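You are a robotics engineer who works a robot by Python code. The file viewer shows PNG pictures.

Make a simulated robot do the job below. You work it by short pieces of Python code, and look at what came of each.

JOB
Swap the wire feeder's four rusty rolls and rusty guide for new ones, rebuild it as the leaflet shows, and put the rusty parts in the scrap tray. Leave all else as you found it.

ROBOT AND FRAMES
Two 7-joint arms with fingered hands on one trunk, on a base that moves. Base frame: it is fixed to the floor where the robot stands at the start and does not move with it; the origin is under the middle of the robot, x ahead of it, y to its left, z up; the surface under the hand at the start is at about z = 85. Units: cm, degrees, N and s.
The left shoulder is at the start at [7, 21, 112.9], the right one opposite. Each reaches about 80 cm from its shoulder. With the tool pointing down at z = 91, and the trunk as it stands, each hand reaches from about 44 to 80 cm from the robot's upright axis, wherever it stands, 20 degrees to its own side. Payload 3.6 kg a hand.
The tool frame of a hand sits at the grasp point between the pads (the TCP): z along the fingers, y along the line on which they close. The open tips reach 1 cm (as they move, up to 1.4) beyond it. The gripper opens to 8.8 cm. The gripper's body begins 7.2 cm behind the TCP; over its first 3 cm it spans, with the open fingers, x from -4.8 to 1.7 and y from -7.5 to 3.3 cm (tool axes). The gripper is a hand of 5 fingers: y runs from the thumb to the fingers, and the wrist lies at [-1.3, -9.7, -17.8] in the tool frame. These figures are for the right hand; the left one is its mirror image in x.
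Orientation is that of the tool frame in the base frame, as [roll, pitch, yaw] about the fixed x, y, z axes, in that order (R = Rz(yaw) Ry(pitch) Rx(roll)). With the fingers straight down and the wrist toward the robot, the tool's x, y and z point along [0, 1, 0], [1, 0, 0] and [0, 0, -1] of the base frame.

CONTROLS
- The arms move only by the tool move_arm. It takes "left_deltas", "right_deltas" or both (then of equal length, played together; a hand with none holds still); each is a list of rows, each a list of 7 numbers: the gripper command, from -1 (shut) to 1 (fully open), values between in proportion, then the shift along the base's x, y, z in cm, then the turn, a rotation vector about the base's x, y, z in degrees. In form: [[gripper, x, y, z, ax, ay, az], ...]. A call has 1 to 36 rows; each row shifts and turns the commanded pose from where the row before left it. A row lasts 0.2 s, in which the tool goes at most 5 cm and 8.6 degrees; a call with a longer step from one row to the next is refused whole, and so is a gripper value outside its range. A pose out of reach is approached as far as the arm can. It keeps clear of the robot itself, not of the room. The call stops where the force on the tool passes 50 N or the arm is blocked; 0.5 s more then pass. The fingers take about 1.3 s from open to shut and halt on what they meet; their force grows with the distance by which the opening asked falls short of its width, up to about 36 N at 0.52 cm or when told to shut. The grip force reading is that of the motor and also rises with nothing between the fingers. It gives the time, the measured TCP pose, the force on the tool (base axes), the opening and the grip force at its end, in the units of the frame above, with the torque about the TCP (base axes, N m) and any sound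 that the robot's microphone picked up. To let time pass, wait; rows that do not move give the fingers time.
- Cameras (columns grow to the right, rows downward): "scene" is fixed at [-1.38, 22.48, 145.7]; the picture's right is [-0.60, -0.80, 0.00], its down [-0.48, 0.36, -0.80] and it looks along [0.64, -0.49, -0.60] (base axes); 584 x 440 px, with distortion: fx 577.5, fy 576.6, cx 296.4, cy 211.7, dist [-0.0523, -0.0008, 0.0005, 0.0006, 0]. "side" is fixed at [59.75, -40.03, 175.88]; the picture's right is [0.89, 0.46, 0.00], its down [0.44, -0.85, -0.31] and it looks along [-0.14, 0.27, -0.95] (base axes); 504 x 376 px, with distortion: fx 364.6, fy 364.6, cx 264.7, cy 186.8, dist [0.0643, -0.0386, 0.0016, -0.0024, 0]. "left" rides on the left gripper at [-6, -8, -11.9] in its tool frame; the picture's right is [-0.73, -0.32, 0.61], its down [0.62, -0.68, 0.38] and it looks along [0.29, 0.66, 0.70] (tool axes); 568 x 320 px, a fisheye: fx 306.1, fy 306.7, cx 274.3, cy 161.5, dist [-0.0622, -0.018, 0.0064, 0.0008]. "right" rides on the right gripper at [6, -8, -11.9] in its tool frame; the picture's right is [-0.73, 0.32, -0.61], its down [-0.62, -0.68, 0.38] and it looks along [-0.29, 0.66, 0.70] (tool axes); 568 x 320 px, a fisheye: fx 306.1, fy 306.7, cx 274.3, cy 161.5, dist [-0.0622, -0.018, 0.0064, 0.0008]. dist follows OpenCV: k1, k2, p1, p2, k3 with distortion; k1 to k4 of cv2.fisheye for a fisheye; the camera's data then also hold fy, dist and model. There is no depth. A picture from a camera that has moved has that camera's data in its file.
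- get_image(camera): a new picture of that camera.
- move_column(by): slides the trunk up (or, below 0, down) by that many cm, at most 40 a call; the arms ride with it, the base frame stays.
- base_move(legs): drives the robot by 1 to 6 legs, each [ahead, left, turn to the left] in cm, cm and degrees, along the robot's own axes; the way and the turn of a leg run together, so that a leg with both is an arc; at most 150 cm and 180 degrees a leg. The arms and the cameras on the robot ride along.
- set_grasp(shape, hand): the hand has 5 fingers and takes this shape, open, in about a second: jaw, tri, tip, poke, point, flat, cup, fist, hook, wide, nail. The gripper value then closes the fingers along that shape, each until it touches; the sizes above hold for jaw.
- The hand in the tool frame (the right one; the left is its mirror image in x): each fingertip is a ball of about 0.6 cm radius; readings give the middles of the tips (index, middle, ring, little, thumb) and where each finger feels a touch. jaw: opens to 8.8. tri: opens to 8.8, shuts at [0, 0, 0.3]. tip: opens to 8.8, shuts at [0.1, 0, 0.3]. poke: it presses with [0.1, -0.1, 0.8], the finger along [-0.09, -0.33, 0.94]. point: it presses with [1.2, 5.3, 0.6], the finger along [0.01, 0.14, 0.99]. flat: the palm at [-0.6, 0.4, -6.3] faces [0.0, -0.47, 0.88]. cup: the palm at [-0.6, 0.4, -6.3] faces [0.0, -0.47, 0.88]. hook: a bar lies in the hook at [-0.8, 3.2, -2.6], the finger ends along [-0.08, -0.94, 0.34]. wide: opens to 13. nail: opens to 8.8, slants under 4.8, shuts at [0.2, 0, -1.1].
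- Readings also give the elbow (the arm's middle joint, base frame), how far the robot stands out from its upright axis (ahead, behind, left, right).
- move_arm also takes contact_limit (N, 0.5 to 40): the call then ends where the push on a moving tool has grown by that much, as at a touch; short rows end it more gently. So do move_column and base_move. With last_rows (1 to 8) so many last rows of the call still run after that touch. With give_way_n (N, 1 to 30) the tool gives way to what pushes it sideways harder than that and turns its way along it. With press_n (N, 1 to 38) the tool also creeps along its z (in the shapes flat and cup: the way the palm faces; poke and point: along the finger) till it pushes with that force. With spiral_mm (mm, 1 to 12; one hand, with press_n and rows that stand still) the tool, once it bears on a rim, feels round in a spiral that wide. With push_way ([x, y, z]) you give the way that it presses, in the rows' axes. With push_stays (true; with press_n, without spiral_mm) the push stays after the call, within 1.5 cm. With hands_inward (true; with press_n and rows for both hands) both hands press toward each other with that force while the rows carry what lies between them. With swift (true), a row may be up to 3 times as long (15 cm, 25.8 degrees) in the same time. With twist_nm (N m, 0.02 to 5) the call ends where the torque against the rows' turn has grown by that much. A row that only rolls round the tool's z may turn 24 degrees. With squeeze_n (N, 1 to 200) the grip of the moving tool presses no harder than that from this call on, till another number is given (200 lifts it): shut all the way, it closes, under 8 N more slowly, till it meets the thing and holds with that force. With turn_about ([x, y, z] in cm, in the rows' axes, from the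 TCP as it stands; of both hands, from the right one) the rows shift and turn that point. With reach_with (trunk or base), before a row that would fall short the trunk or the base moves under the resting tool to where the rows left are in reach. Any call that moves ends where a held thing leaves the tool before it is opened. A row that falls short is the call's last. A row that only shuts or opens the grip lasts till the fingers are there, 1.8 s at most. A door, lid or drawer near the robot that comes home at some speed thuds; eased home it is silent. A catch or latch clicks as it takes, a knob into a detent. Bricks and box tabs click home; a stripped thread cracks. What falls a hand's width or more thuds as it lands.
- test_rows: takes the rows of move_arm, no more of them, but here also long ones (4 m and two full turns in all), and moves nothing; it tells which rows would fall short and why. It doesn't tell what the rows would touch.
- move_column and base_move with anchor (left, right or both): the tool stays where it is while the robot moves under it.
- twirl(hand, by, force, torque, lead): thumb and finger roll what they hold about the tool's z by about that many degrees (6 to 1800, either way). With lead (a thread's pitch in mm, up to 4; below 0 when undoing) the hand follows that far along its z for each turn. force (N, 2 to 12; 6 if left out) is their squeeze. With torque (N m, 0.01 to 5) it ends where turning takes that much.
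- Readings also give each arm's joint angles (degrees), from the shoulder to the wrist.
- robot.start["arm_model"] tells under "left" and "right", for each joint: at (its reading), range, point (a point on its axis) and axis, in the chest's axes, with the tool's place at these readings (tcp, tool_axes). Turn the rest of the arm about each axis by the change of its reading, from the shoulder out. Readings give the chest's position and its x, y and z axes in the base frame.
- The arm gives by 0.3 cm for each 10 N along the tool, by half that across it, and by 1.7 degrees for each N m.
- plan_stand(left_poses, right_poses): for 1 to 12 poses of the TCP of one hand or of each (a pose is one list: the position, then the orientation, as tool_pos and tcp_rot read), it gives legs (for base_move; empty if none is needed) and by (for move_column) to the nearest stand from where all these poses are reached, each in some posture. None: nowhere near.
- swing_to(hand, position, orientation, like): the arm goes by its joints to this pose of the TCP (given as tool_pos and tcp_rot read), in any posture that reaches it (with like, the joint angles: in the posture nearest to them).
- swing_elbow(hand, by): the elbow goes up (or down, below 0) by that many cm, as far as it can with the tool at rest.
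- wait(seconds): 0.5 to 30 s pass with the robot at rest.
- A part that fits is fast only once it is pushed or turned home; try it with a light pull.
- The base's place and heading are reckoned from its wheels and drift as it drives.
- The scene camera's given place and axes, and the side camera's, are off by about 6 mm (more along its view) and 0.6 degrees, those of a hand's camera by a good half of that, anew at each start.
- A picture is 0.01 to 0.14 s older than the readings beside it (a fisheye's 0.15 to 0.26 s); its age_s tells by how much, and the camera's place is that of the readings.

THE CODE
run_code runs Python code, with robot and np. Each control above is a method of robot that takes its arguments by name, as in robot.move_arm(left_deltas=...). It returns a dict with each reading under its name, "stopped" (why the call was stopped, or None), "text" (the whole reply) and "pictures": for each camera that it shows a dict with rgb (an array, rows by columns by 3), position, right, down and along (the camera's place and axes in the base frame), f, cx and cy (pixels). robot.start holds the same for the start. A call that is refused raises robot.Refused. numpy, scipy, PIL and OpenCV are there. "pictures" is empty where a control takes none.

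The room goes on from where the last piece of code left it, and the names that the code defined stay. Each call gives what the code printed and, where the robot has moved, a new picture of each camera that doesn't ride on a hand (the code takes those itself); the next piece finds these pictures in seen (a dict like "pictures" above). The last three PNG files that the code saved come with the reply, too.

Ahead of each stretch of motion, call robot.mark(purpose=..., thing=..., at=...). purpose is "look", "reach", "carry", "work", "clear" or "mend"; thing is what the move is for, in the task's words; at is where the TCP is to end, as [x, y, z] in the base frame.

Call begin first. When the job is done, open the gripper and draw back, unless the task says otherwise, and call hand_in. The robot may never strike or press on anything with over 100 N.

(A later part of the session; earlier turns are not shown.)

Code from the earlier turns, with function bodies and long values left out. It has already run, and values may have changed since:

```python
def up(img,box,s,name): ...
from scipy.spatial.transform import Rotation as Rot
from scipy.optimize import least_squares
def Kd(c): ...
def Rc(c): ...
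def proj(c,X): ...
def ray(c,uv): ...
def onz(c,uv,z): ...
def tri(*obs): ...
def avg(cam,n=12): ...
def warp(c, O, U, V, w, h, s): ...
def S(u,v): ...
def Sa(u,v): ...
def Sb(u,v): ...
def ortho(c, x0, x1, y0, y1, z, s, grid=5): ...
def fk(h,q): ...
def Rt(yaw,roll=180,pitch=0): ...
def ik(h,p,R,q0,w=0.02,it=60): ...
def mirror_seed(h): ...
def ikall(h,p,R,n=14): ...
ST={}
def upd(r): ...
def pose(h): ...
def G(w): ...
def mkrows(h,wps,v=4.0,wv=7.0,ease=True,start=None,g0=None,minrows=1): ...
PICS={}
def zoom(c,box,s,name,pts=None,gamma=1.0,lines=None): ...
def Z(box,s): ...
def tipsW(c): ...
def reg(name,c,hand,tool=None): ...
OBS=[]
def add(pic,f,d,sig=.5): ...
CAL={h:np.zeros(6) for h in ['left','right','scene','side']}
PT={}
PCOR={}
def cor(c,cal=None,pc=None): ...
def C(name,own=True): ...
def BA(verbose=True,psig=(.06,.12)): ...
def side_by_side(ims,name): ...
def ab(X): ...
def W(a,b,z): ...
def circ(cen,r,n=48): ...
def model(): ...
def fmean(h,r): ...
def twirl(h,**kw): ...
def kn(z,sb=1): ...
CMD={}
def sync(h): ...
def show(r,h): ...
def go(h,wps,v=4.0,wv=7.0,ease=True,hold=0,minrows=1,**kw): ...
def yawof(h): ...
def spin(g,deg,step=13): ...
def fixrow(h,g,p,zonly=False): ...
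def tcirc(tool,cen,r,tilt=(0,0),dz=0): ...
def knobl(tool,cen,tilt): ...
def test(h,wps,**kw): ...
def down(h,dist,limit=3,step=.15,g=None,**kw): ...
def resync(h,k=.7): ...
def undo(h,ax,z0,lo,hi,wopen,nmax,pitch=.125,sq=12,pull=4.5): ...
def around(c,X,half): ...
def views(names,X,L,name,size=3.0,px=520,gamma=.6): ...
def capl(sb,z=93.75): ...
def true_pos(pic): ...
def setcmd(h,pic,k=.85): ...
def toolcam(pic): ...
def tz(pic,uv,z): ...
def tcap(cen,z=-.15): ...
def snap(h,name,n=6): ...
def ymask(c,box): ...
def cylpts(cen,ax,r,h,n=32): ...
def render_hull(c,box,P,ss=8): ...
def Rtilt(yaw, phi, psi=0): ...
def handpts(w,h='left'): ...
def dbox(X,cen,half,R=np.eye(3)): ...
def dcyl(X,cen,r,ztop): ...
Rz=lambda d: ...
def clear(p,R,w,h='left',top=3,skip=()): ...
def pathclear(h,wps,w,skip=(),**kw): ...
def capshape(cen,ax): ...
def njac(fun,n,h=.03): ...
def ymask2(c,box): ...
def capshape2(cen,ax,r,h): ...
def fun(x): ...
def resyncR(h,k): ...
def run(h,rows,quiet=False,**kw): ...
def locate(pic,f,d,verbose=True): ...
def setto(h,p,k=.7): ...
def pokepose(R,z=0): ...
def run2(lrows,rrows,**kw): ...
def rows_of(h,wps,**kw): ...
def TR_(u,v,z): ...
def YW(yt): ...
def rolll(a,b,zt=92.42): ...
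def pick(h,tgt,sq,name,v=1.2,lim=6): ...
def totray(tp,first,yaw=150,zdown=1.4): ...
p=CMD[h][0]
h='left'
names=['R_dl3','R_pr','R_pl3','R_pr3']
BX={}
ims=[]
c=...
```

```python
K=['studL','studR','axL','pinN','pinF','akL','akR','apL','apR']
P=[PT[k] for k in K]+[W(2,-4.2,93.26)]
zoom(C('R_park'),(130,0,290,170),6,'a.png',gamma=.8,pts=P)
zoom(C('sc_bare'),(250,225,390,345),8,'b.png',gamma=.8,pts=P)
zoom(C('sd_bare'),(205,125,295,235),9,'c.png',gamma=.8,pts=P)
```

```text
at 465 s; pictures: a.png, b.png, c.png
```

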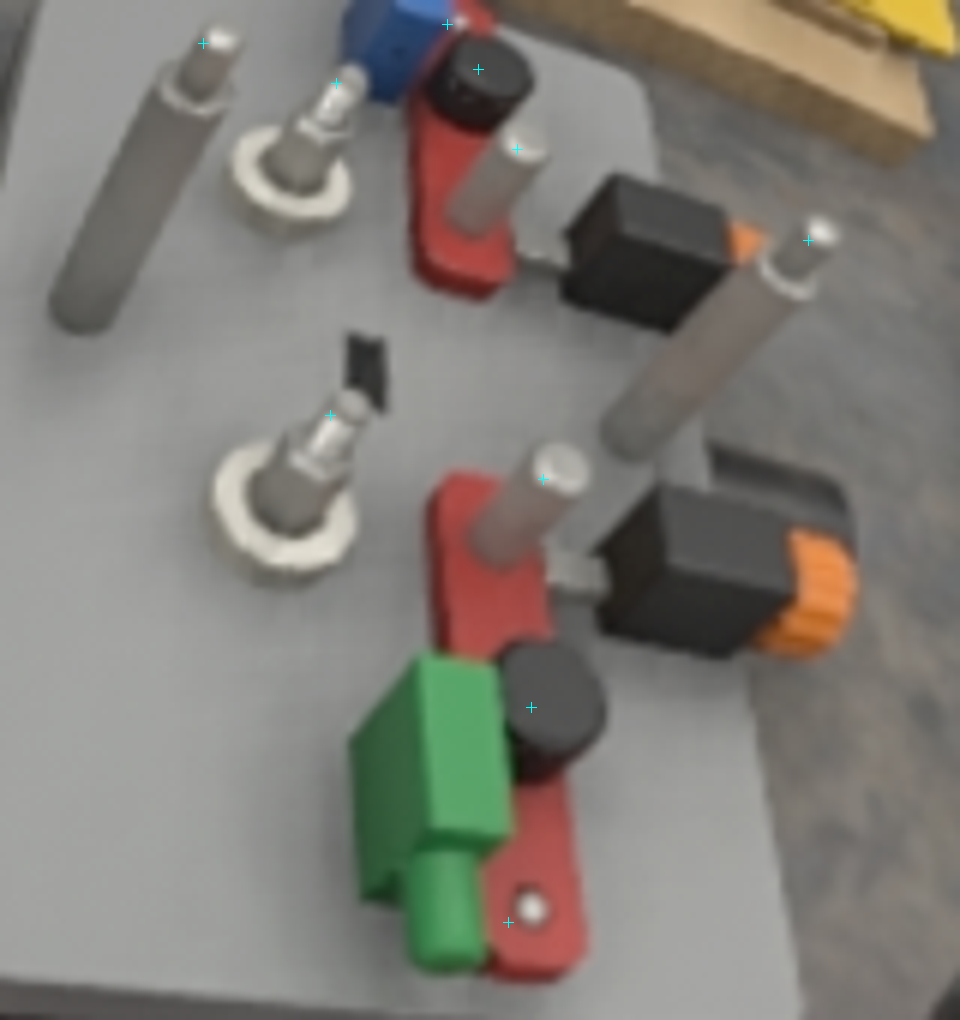

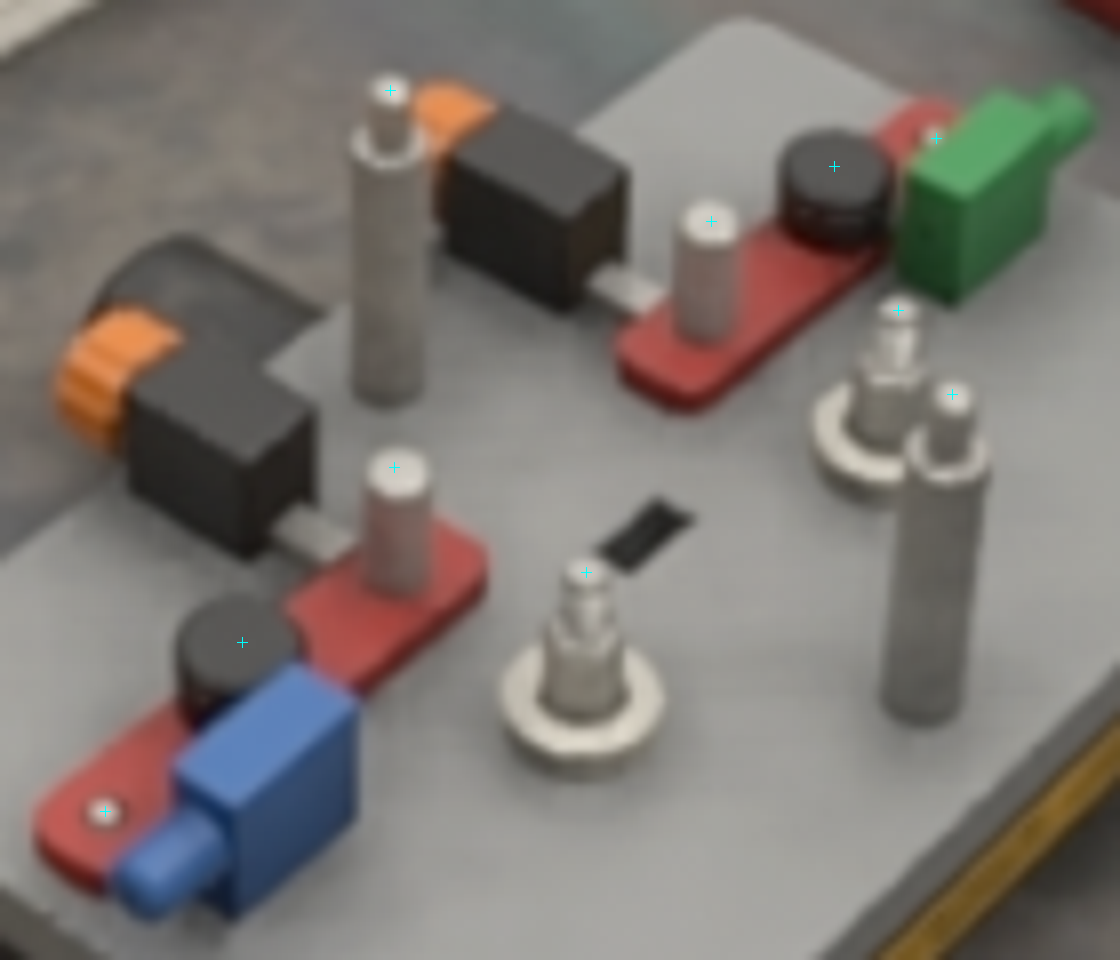

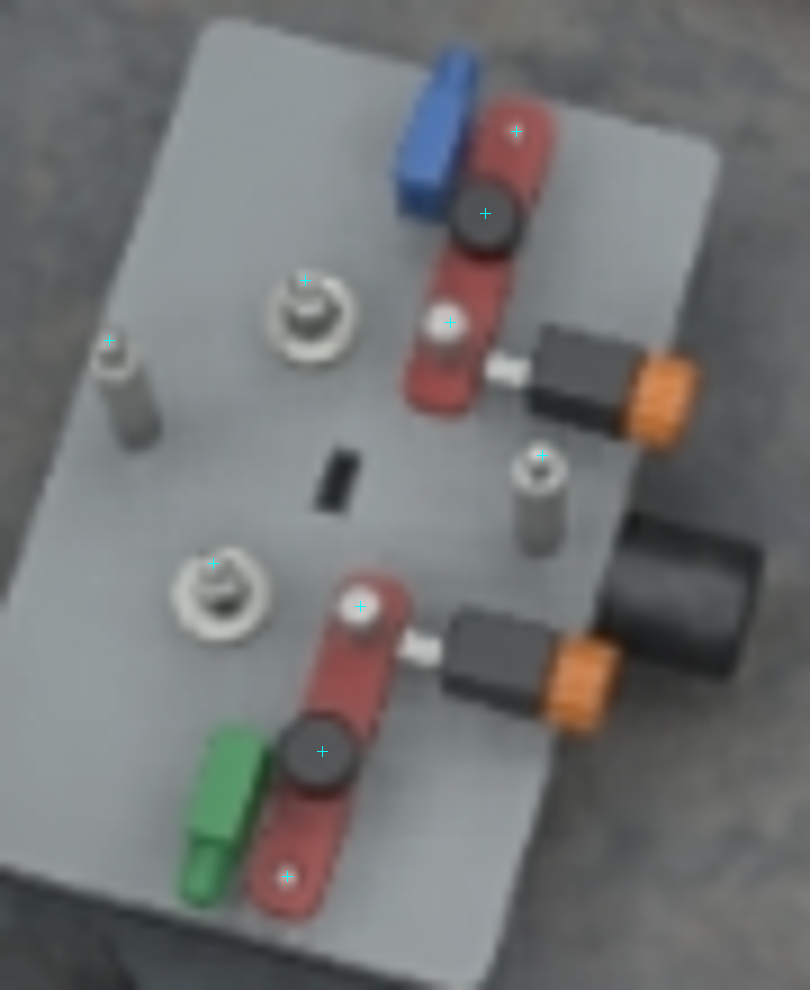

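```python
add('R_park',Z((130,0,290,170),6),{'pinN':(221,41),'studL':(351,79),'axL2':(526,143),'pinF':(820,233),'studR':(352,406),'axR2':(560,468),'akR':(551,697),'apR':(532,908),'akL':(487,66),'sA':(346,331),'sB':(386,338),'sC':(388,414)})
add('sc_bare',Z((250,225,390,345),8),{'pinN':(953,395),'studL':(587,573),'axL2':(399,471),'pinF':(390,90),'studR':(899,310),'axR2':(709,221),'akR':(836,168),'apR':(934,137),'akL':(240,643),'apL':(104,812),'sA':(630,578),'sB':(592,552),'sC':(660,495),'sD':(698,519)})
add('sd_bare',Z((205,125,295,235),9),{'axL2':(445,322),'axR2':(359,606),'akR':(321,752),'apR':(287,876),'akL':(486,214),'apL':(516,131),'sA':(336,446),'sB':(362,453),'sC':(342,516),'sD':(314,509)})
add('R_dl3',Z((181,279,229,327),8),{'sA':(238,100),'sB':(320,157),'sD':(128,273)})
add('R_dl3',Z((140,100,380,320),3),{'pinN':(104,373)})
add('R_pr',Z((171,147,219,195),8),{'sA':(182,80),'sB':(282,100),'sC':(287,313),'sD':(184,299)})
f=Z((120,80,380,320),4)
add('R_pr',f,{'studR':(305,561),'axL':(516,83),'pinN':(96,39)})
add('R_pl',f,{'studL':(281,584),'axL':(547,584),'akL':(456,357),'apL':(394,206),'sA':(321,848),'sB':(373,841),'pinF':(969,797)})
add('R_pl3',Z((174,281,222,329),8),{'sA':(178,108),'sB':(282,94)})
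add('R_pl3',Z((120,100,380,320),2.8),{'studL':(183,379),'akL':(302,227),'apL':(263,122),'pinF':(640,514)})
BA(verbose=False,psig=(.1,.2))
for k in ['studL','studR','axL','axL2','axR2','pinN','pinF','akL','akR','sA','sB','sC','sD']: print(k,PT[k].round(2),np.round(ab(PT[k]),2))
for n in ['R_park','R_dl3','R_pr','R_pl','R_pl3']: print(n,PCOR[n].round(2))
print({k:v.round(2) for k,v in CAL.items()})
```

```text
studL [ 38.47 -12.22  93.55] [[-1.97  4.19 93.55]]
studR [ 40.15 -20.42  93.59] [[-1.97 -4.18 93.59]]
axL [ 42.47 -11.43  93.29] [[ 2.1   4.17 93.29]]
axL2 [ 42.34 -11.44  93.29] [[ 1.98  4.18 93.29]]
axR2 [ 44.07 -19.59  93.33] [[ 2.03 -4.15 93.33]]
pinN [ 35.6  -17.1   96.78] [[-5.760e+00 -1.000e-02  9.678e+01]]
pinF [ 46.95 -14.75  96.75] [[5.830e+00 2.000e-02 9.675e+01]]
akL [41.6  -7.74 92.16] [[ 1.99  7.96 92.16]]
akR [ 44.89 -23.32  92.19] [[ 2.09 -7.96 92.19]]
sA [ 40.64 -15.1   90.09] [[-0.43  0.93 90.09]]
sB [ 41.49 -14.93  90.15] [[ 0.44  0.93 90.15]]
sC [ 41.87 -16.75  90.13] [[ 0.44 -0.93 90.13]]
sD [ 41.02 -16.92  90.07] [[-0.42 -0.92 90.07]]
R_park [-0.16 -0.22 -0.07 -0.12  0.14 -0.14]
R_dl3 [-0.    0.05 -0.12  0.27  0.13  0.18]
R_pr [-0.1   0.03  0.1   0.    0.03 -0.14]
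R_pl [-0.02  0.1  -0.02 -0.01 -0.08  0.09]
R_pl3 [-0.2   0.06 -0.1   0.11  0.16  0.1 ]
{'left': array([ 0.15,  0.28,  0.05, -0.16,  0.24,  0.19]), 'right': array([-0.03, -0.41, -0.63,  0.13, -0.18, -0.23]), 'scene': array([-0.01,  0.33,  0.11, -0.54, -0.11,  0.25]), 'side': array([-0.17, -0.28, -0.03,  0.15, -0.25, -0.  ])}
at 465 s; pictures: none, as the robot has not moved
```

```python
h='left'
tg=np.array([34.55,26.0,89.0]); robot.mark(purpose='reach',thing='new guide',at=tg.tolist())
resync(h,.4)
r=go(h,[((34.57,26.0,91.0),Rtilt(98.3,-10),G(2.6),2.0)],ease=False,quiet=True)
r=pick(h,tg,10,'L_ng1',lim=5)
if not r['stopped']:
    robot.mark(purpose='carry',thing='new guide',at=W(0,0,92).round(1).tolist())
    r=run(h,[[-1,0,0,d,0,0,0] for d in (.2,.4,.5,.5,.5,.4)],contact_limit=8)
    snap(h,'L_ng2'); print(r['left_fingertips'],r.get('left_touch'))
    side_by_side([zoom(PICS[n],(220,120,420,320),3.6,None,gamma=.8) for n in ('L_ng1','L_ng2')],'c.png')
```

```text
t 467.5 stop None pos [34.38, 25.82, 89.08] rot [-179.9, 9.8, 98.1] F [0.0, 0.5, -0.4] T [0.0, -0.01, 0.03] w 2.78 ff 0.1 q [51, 73, -86, 124, 23, -50, 87]
t 469.0 stop None pos [34.5, 26.08, 89.07] rot [-179.8, 9.6, 98.1] F [0.65, 0.07, 0.08] T [0.01, -0.05, 0.02] w 1.02 ff 10.0 q [51, 73, -86, 124, 22, -50, 87]
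[[-0.87, 1.03, 0.39], [0.77, 1.06, 0.39], [2.09, -0.62, -4.82], [3.01, -0.54, -5.41], [-0.01, -1.21, 0.19]] [[-0.65, 0.57, 0.42], [0.8, 0.57, 0.31], None, None, [-0.04, -0.7, 0.18]]
t 470.7 stop None pos [34.38, 26.12, 91.56] rot [-179.8, 9.6, 98.1] F [0.2, -0.1, -1.9] T [-0.02, -0.02, -0.01] w 1.0 ff 10.2 q [54, 75, -84, 127, 27, -52, 84]
[[-0.7, 0.93, 0.3], [0.77, 1.06, 0.39], [2.05, -0.48, -5.36], [3.11, -0.51, -5.83], [-0.01, -1.21, 0.19]] [[-0.74, 0.65, 0.32], [0.8, 0.6, 0.25], None, None, [0.0, -0.84, 0.19]]
at 471 s; pictures: scene, side, c.png
```

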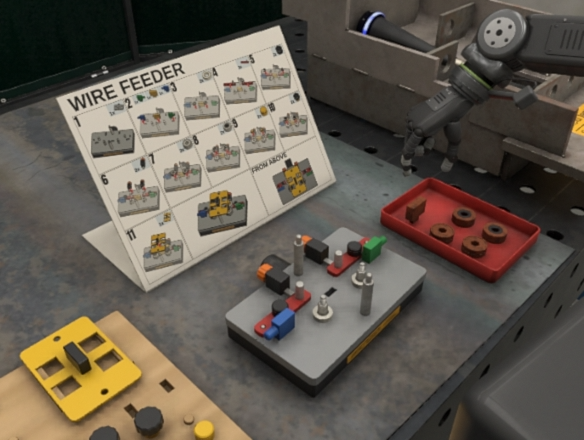

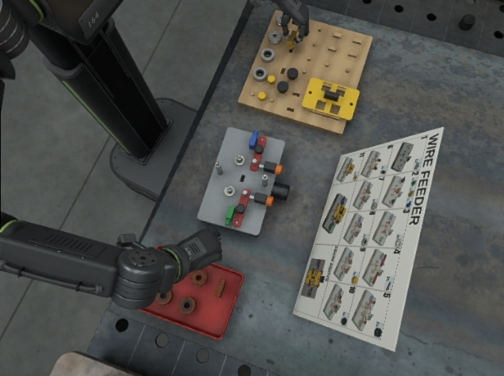

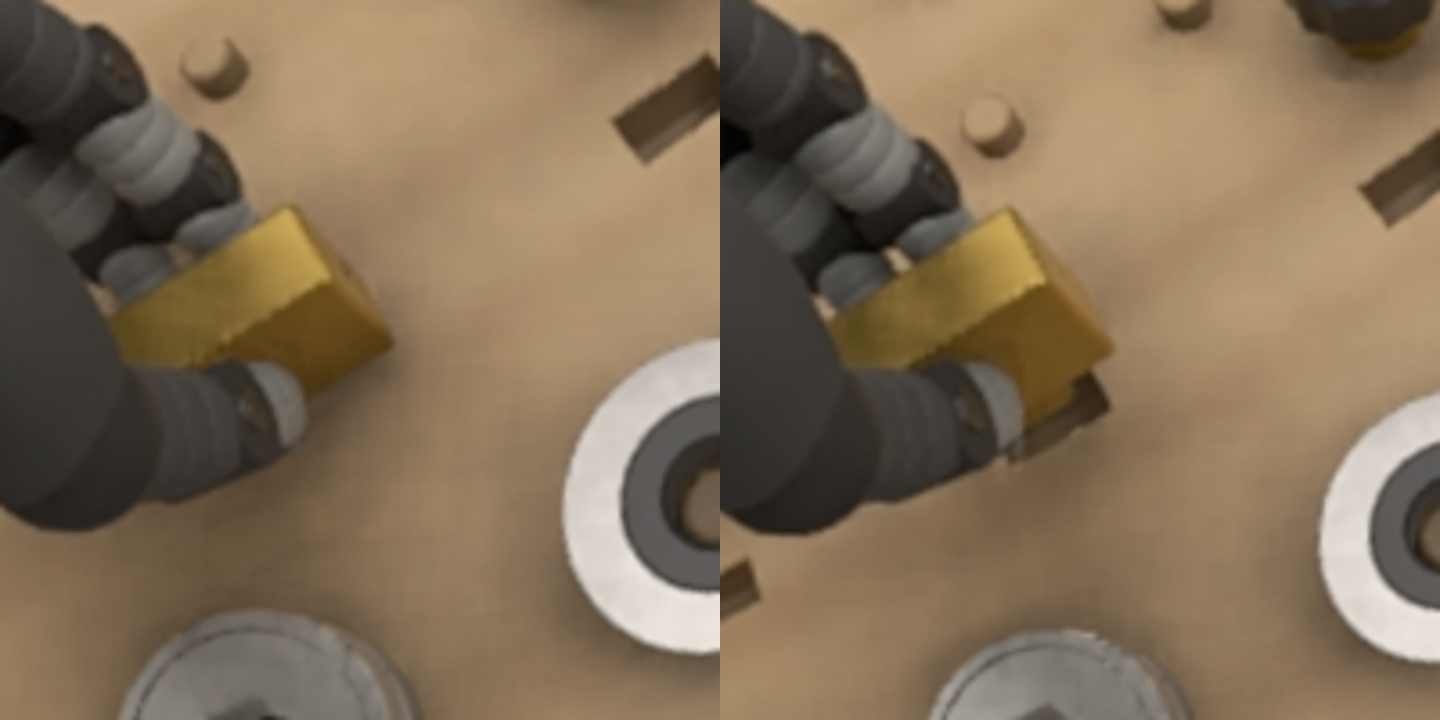

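```python
def boxlines(c0,R,L,Wd,z0,z1):
    P=lambda x,y,z:c0+R@np.array([x*L/2,y*Wd/2,z])
    q=[(1,1),(1,-1),(-1,-1),(-1,1),(1,1)]
    return [np.array([P(x,y,z) for x,y in q]) for z in (z0,z1)]+[np.array([P(x,y,z0),P(x,y,z1)]) for x,y in q[:4]]
f=Z((220,120,420,320),3.6)
def fitguide(pic,U,Rg0):
    tc_=toolcam(pic)
    M=np.array([[-2,-.6,2.65],[-2,.6,2.65],[-2,.6,0]])   # guide frame: x along +b, y toward -a, z up; origin at body bottom centre
    def fun(x):
        R=Rot.from_rotvec(np.radians(x[3:])).as_matrix()@Rg0
        X=x[:3]+M@R.T
        mid=x[:3]+R@[0,0,1.7]
        return np.r_[((proj(tc_,X)-U)/.4).ravel(),(mid[1]+.07)/.08,x[3:]/[1.5,1.5,1.5]]
    s=least_squares(fun,np.array([0,0,1.9,0,0,0.])); print(s.x.round(2),s.fun.round(1))
    return s.x[:3],Rot.from_rotvec(np.radians(s.x[3:])).as_matrix()@Rg0
Rz=lambda d:Rot.from_euler('z',d,degrees=True).as_matrix()
p1,R1=PICS['L_ng1']['tool']; Rg0=R1.T@Rz(98.3)
g1=fitguide('L_ng1',np.array([f(293,205),f(331,282),f(397,343)]),Rg0)
g2=fitguide('L_ng2',np.array([f(288,207),f(326,283),f(396,349)]),Rg0)
print('on board',p1+R1@g1[0], 'model offset',R1.T@(np.array([34.55,25.97,87.15])-p1))
tc_=toolcam('L_ng2'); tc_['rgb']=PICS['L_ng2']['rgb']
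zoom(tc_,(220,130,360,270),7,'c.png',gamma=.8,lines=boxlines(g2[0],g2[1],4,1.2,0,2.65)+boxlines(g2[0],g2[1],1.8,.8,-1.2,0))
```

```text
[ 0.24 -0.09  1.61 -2.24 -0.49  2.09] [ 1.   1.8 -0.9 -1.9 -0.2 -0.1 -1.3 -1.5 -0.3  1.4]
[ 0.28 -0.19  1.57 -0.6  -0.7   1.64] [ 1.4  2.  -1.1 -1.7 -0.6 -0.6 -1.9 -0.4 -0.5  1.1]
on board [34.40646499 26.03157911 87.44544049] model offset [0.20587206 0.04067753 1.9123185 ]
at 471 s; pictures: c.png
```

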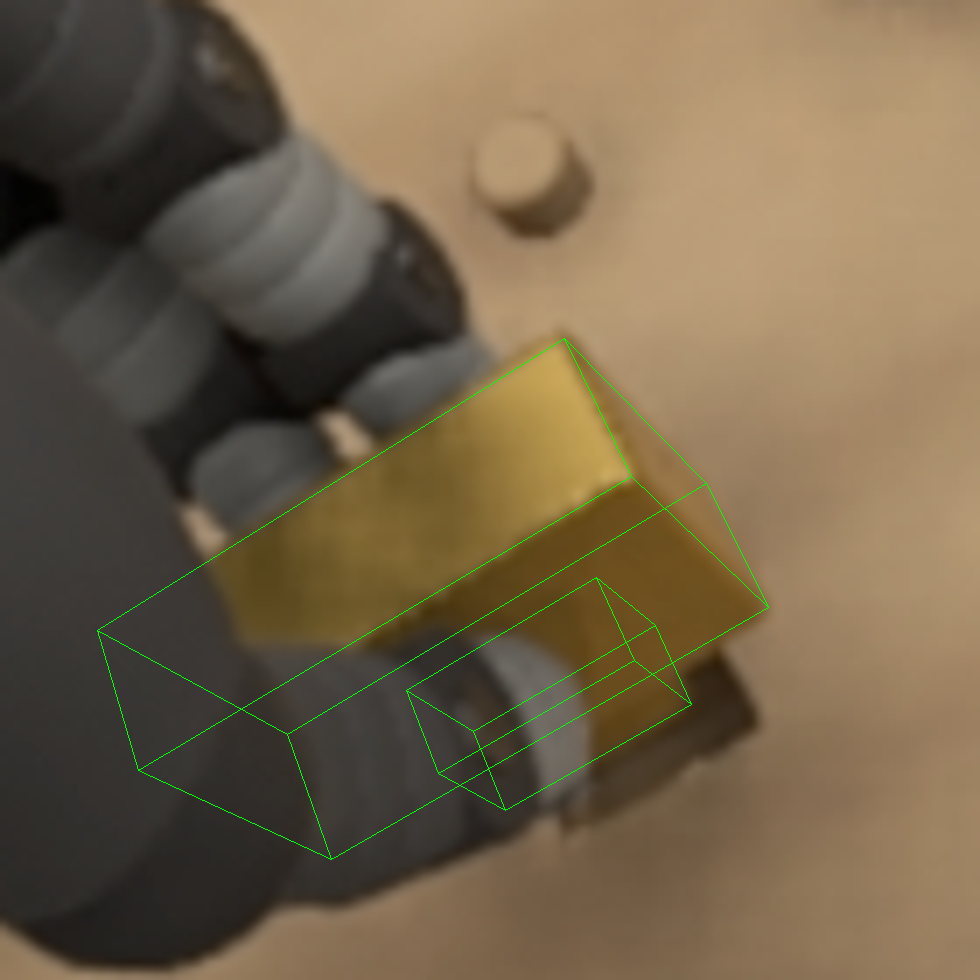

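```python
GOFF=np.array([.23,-.07,1.87]); RI=Rz(101.6-98.3)@PICS['L_ng1']['tool'][1]
S0=np.mean([PT[k] for k in ('sA','sB','sC','sD')],0); print(S0)
seat=S0-RI@GOFF; print(seat)
wps=[((34.8,24,95),None),((38,8,98.0),Rtilt(100,-10)),((40.3,-8,98.2),RI),(seat+[-.1,1.2,5.6],RI,None,2.5),(seat+[0,0,4.0],RI,None,1.5),(seat+[0,0,1.9],RI,None,1.0)]
test(h,wps)
r=go(h,wps)
snap(h,'L_ng3'); snap('right','R_ng3'); snap('scene','sc_ng3')
c=C('L_ng3'); sl=np.array([PT[k] for k in ('sA','sB','sC','sD','sA')])
zoom(c,(160,60,480,320),4,'a.png',gamma=.8,lines=[sl],pts=[PT[k] for k in ('studL','studR','axR2','axL2','pinN','pinF','akR','apR')])
views(['R_ng3','sc_ng3'],W(0,0,91.5),[sl],'b.png',size=3.5,px=640,gamma=.8)
```

```text
[ 41.25351058 -15.92728863  90.11020233]
[ 41.31171993 -15.82880433  91.99211957]
every row is in reach
t 475.4 stop None pos [41.41, -15.89, 93.97] rot [180.0, 9.6, 101.3] F [0.5, -0.1, -1.5] T [0.0, 0.01, 0.0] w 0.86 ff 9.6 q [76, -6, -99, 80, 38, -80, 109]
at 475 s; pictures: scene, side, a.png, b.png
```

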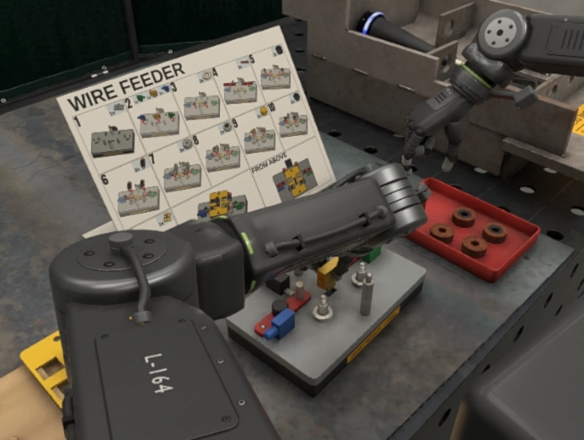

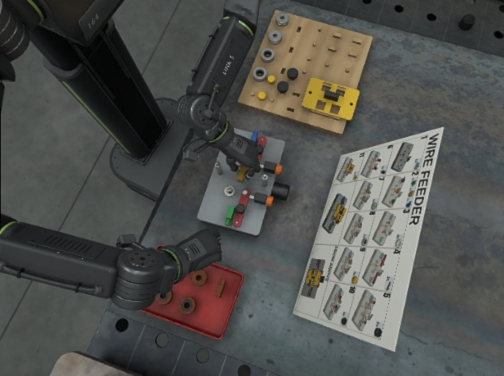

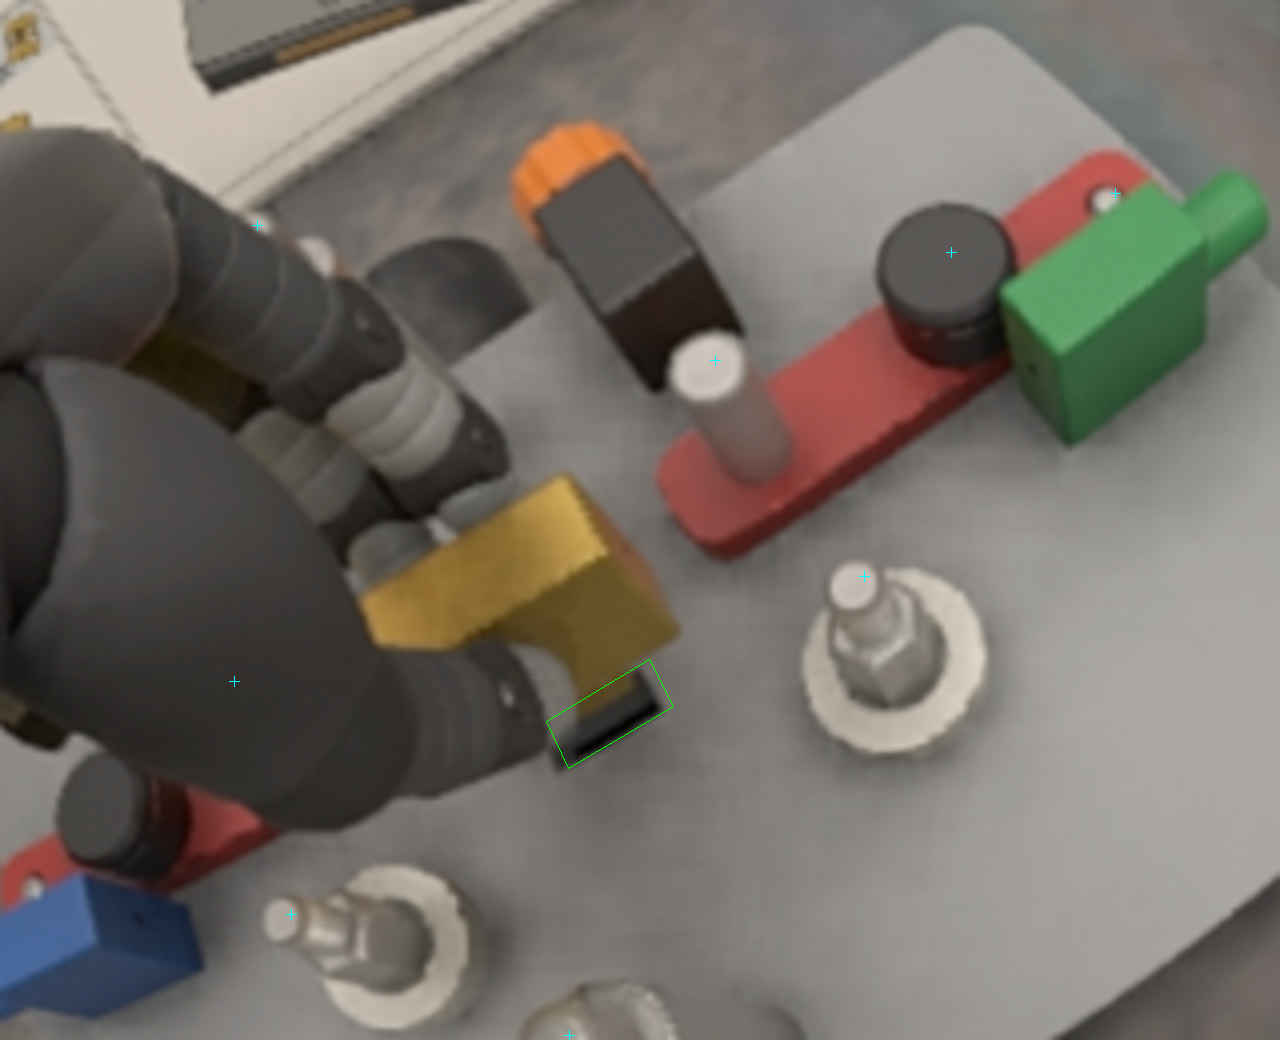

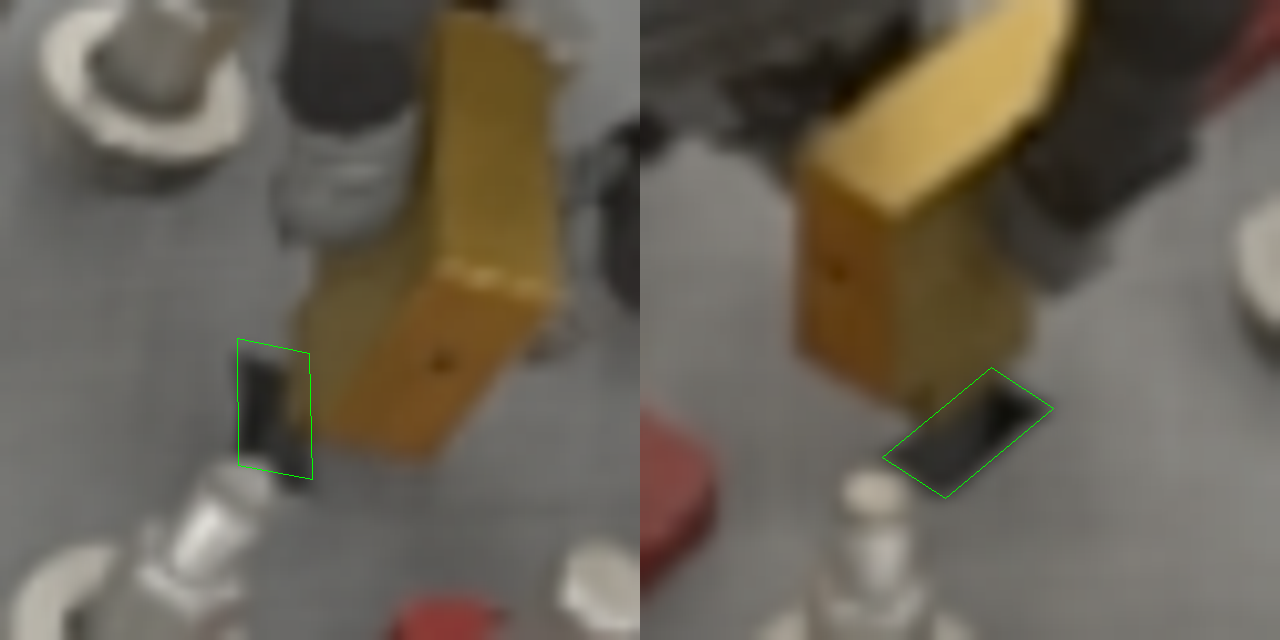

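```python
f=Z((160,60,480,320),4)
add('L_ng3',f,{'studL':(284,920),'studR':(853,586),'axR2':(706,366),'akR':(945,261),'apR':(1107,201),'sD':(661,708),'sA':(558,772),'akL':(101,810),'Gni':(1059,348),'Gfi':(1002,291)})
zoom(C('R_ng3'),(130,0,290,170),6,'a.png',gamma=.8)
cS=C('sc_ng3'); zoom(cS,(305,245,355,305),16,'b.png',gamma=.8)
print(around(C('R_ng3'),W(0,0,91.5),10))
```

```text
(184, 44, 204, 64)
at 475 s; pictures: a.png, b.png
```

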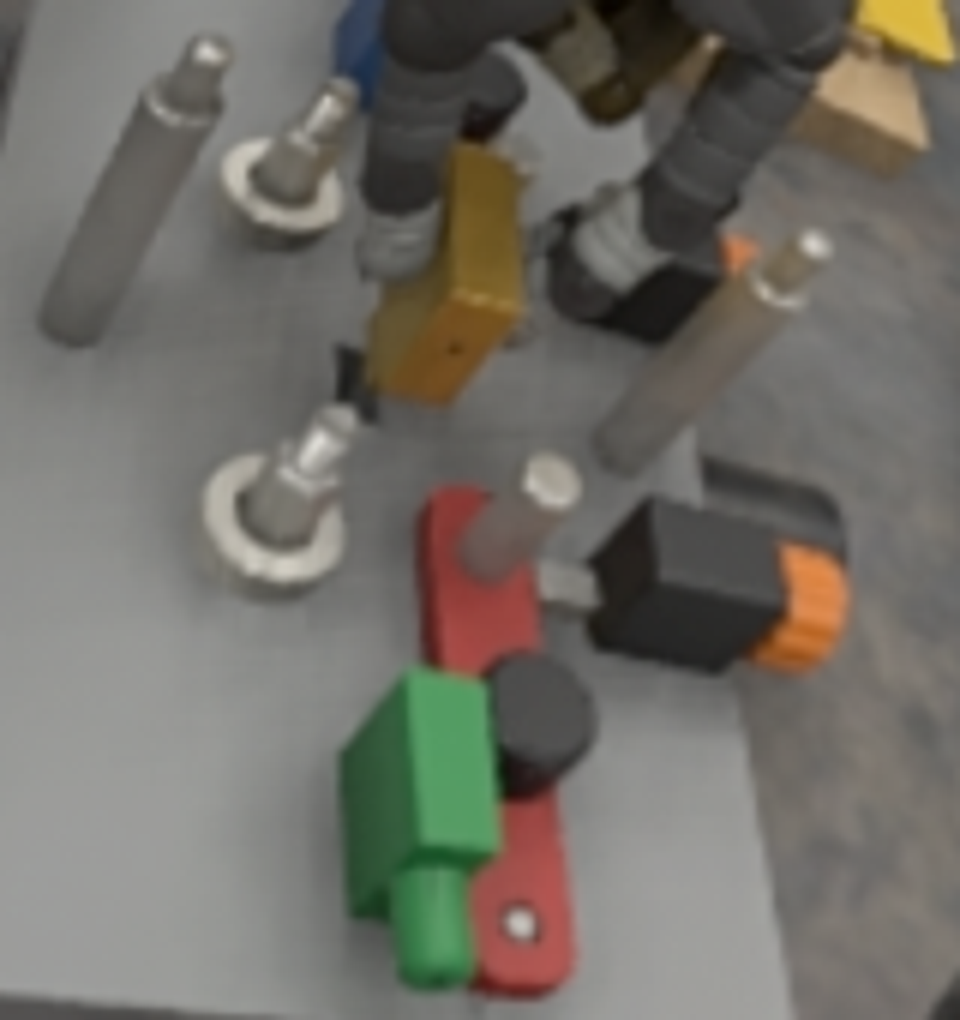

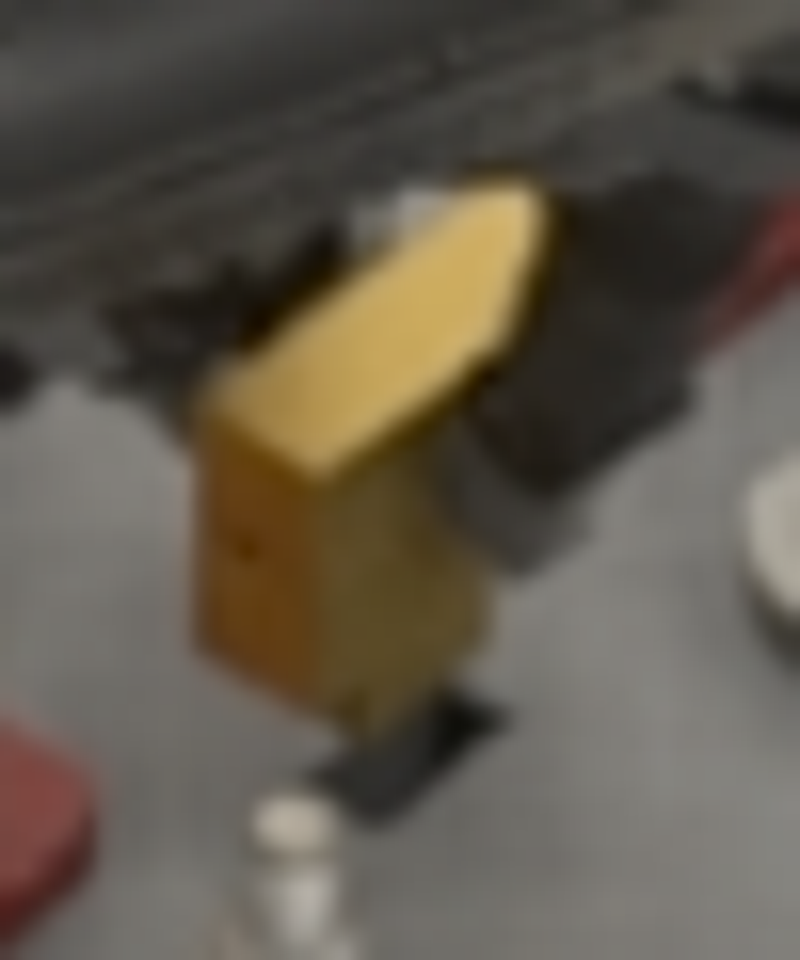

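```python
fR=Z((130,0,290,170),6); fS=Z((305,245,355,305),16); fL=Z((160,60,480,320),4)
add('R_ng3',fR,{'pinN':(210,50),'studL':(342,91),'pinF':(813,244),'studR':(342,418),'axR2':(552,481),'akR':(542,711),'apR':(520,923),'sA':(335,344),'sC':(378,423),'Gni':(411,671),'Gfi':(489,681)})
BA(verbose=False,psig=(.1,.2)); print(PCOR['L_ng3'].round(2),PCOR['R_ng3'].round(2))
# guide frame: x +b, y toward -a
GO=[('L_ng3',fL,(-1,-1,1),(566,472)),('L_ng3',fL,(-1,1,1),(607,555)),('L_ng3',fL,(-1,1,0),(682,632)),
('R_ng3',fR,(-1,1,1),(452,296)),('R_ng3',fR,(-1,-1,1),(522,309)),('R_ng3',fR,(-1,-1,0),(449,406)),('R_ng3',fR,(-1,1,0),(386,394)),('R_ng3',fR,(1,1,1),(457,141)),
('sc_ng3',fS,(1,-1,1),(196,408)),('sc_ng3',fS,(1,1,1),(314,484)),('sc_ng3',fS,(1,-1,0),(194,648)),('sc_ng3',fS,(1,1,0),(315,724))]
def fun(x):
    R=Rot.from_rotvec(np.radians(x[3:6])).as_matrix()@Rz(101.6); o=[]
    for pic,f,s,uv in GO: o.append((proj(C(pic),x[:3]+R@(np.array(s)*[x[6]/2,x[7]/2,x[8]]))[0]-f(*uv))/.4)
    return np.r_[np.concatenate(o),x[3:6]/2,(x[6:]-[4,1.25,2.65])/.1]
s=least_squares(fun,np.r_[S0+[0,0,1.9],0,0,0,4,1.25,2.65]); print(s.x.round(2),(s.fun[:24]*.4).round(1))
S0=np.mean([PT[k] for k in ('sA','sB','sC','sD')],0)
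Rg=Rot.from_rotvec(np.radians(s.x[3:6])).as_matrix()@Rz(101.6); ten=s.x[:3]+Rg@[0,0,-1.2]
print('tenon tip - slot',(ten-S0).round(2),'cmd',CMD[h][0],'slot yaw',np.degrees(np.arctan2(*((PT['sA']+PT['sB']-PT['sC']-PT['sD'])[1::-1]))))
```

```text
[ 0.03 -0.13 -0.01 -0.12  0.05 -0.03] [-0.08  0.08  0.05  0.14  0.04 -0.07]
[ 4.145e+01 -1.589e+01  9.213e+01  1.000e-02 -3.400e-01 -1.760e+00
  3.980e+00  1.280e+00  2.660e+00] [ 0.   0.  -0.3 -0.3 -0.1 -0.3  0.1 -0.5 -0.2  0.8 -0.2  0.5 -0.6 -0.4
 -1.  -0.1  0.2  0.   0.2 -0.2 -0.3 -0.2 -0.6 -0.3]
tenon tip - slot [0.2  0.02 0.81] cmd [ 41.34120395 -15.84716303  93.9154837 ] slot yaw 101.85463857525268
at 475 s; pictures: none, as the robot has not moved
```

```python
rows=[[-1,-.13,-.01,-.25,0,0,1.2],[-1,-.05,0,-.25,0,0,.7]]+[[-1,0,0,-.2,0,0,0]]*9
r=run(h,rows,contact_limit=3)
snap(h,'L_ng4'); snap('right','R_ng4'); snap('scene','sc_ng4')
views(['L_ng4','R_ng4','sc_ng4'],W(0,0,91.5),[sl],'b.png',size=3.5,px=500,gamma=.8)
```

```text
t 477.3 stop stopped in row 7 (left hand): the force on the tool changed by as much pos [41.19, -15.95, 93.27] rot [-179.8, 9.5, 103.3] F [0.4, 0.2, 0.0] T [0.02, 0.02, -0.01] w 0.86 ff 10.0 q [74, -7, -99, 79, 38, -81, 111]
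at 477 s; pictures: scene, side, b.png
```

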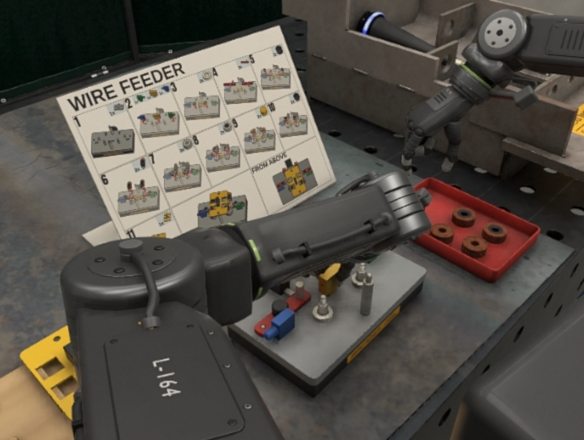

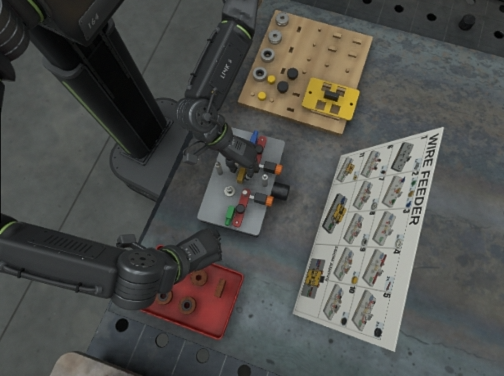

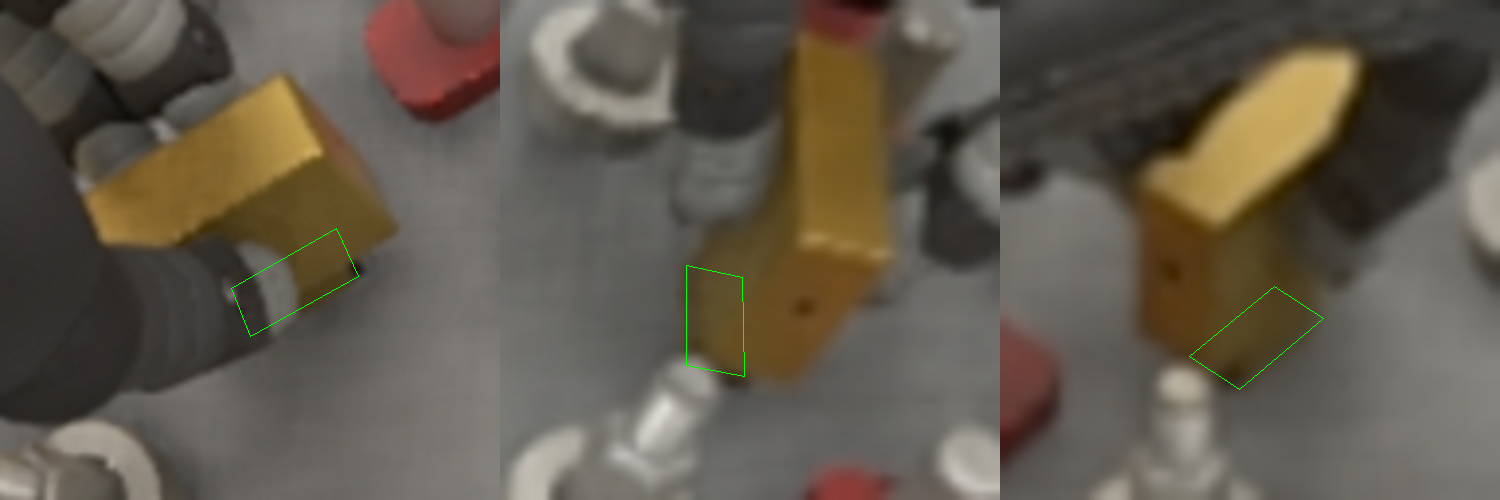

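```python
print(ST['text'][:400])
zoom(C('L_ng4'),(160,60,480,320),4,'a.png',gamma=.8,lines=[sl],pts=[PT[k] for k in ('studL','studR','axR2','akR','apR')])
zoom(C('L_ng4'),(285,170,345,250),13,'b.png',gamma=.7)
side_by_side([zoom(C('sc_ng4'),(310,255,350,305),16,None,gamma=.8),zoom(C('R_ng4'),(178,25,228,80),14,None,gamma=.8)],'c.png')
```

```text
clock: 477.3
left_tool_pos: [41.19, -15.95, 93.27]
left_tcp_rot: [-179.8, 9.5, 103.3]
left_wrist_force: [0.4, 0.2, 0.0]
left_wrist_torque: [0.02, 0.02, -0.01]
left_width: 0.86
left_finger_force: 10.0
left_shape: tri
left_fingertips: [[-0.74, 0.86, 0.38], [0.77, 1.06, 0.39], [2.18, -0.45, -5.53], [3.14, -0.35, -5.91], [-0.01, -1.21, 0.19]]
left_touch: [[-0.7, 0.6, 0.43], [0.77, 0.62, 0.27], -, -, [
at 477 s; pictures: a.png, b.png, c.png
```

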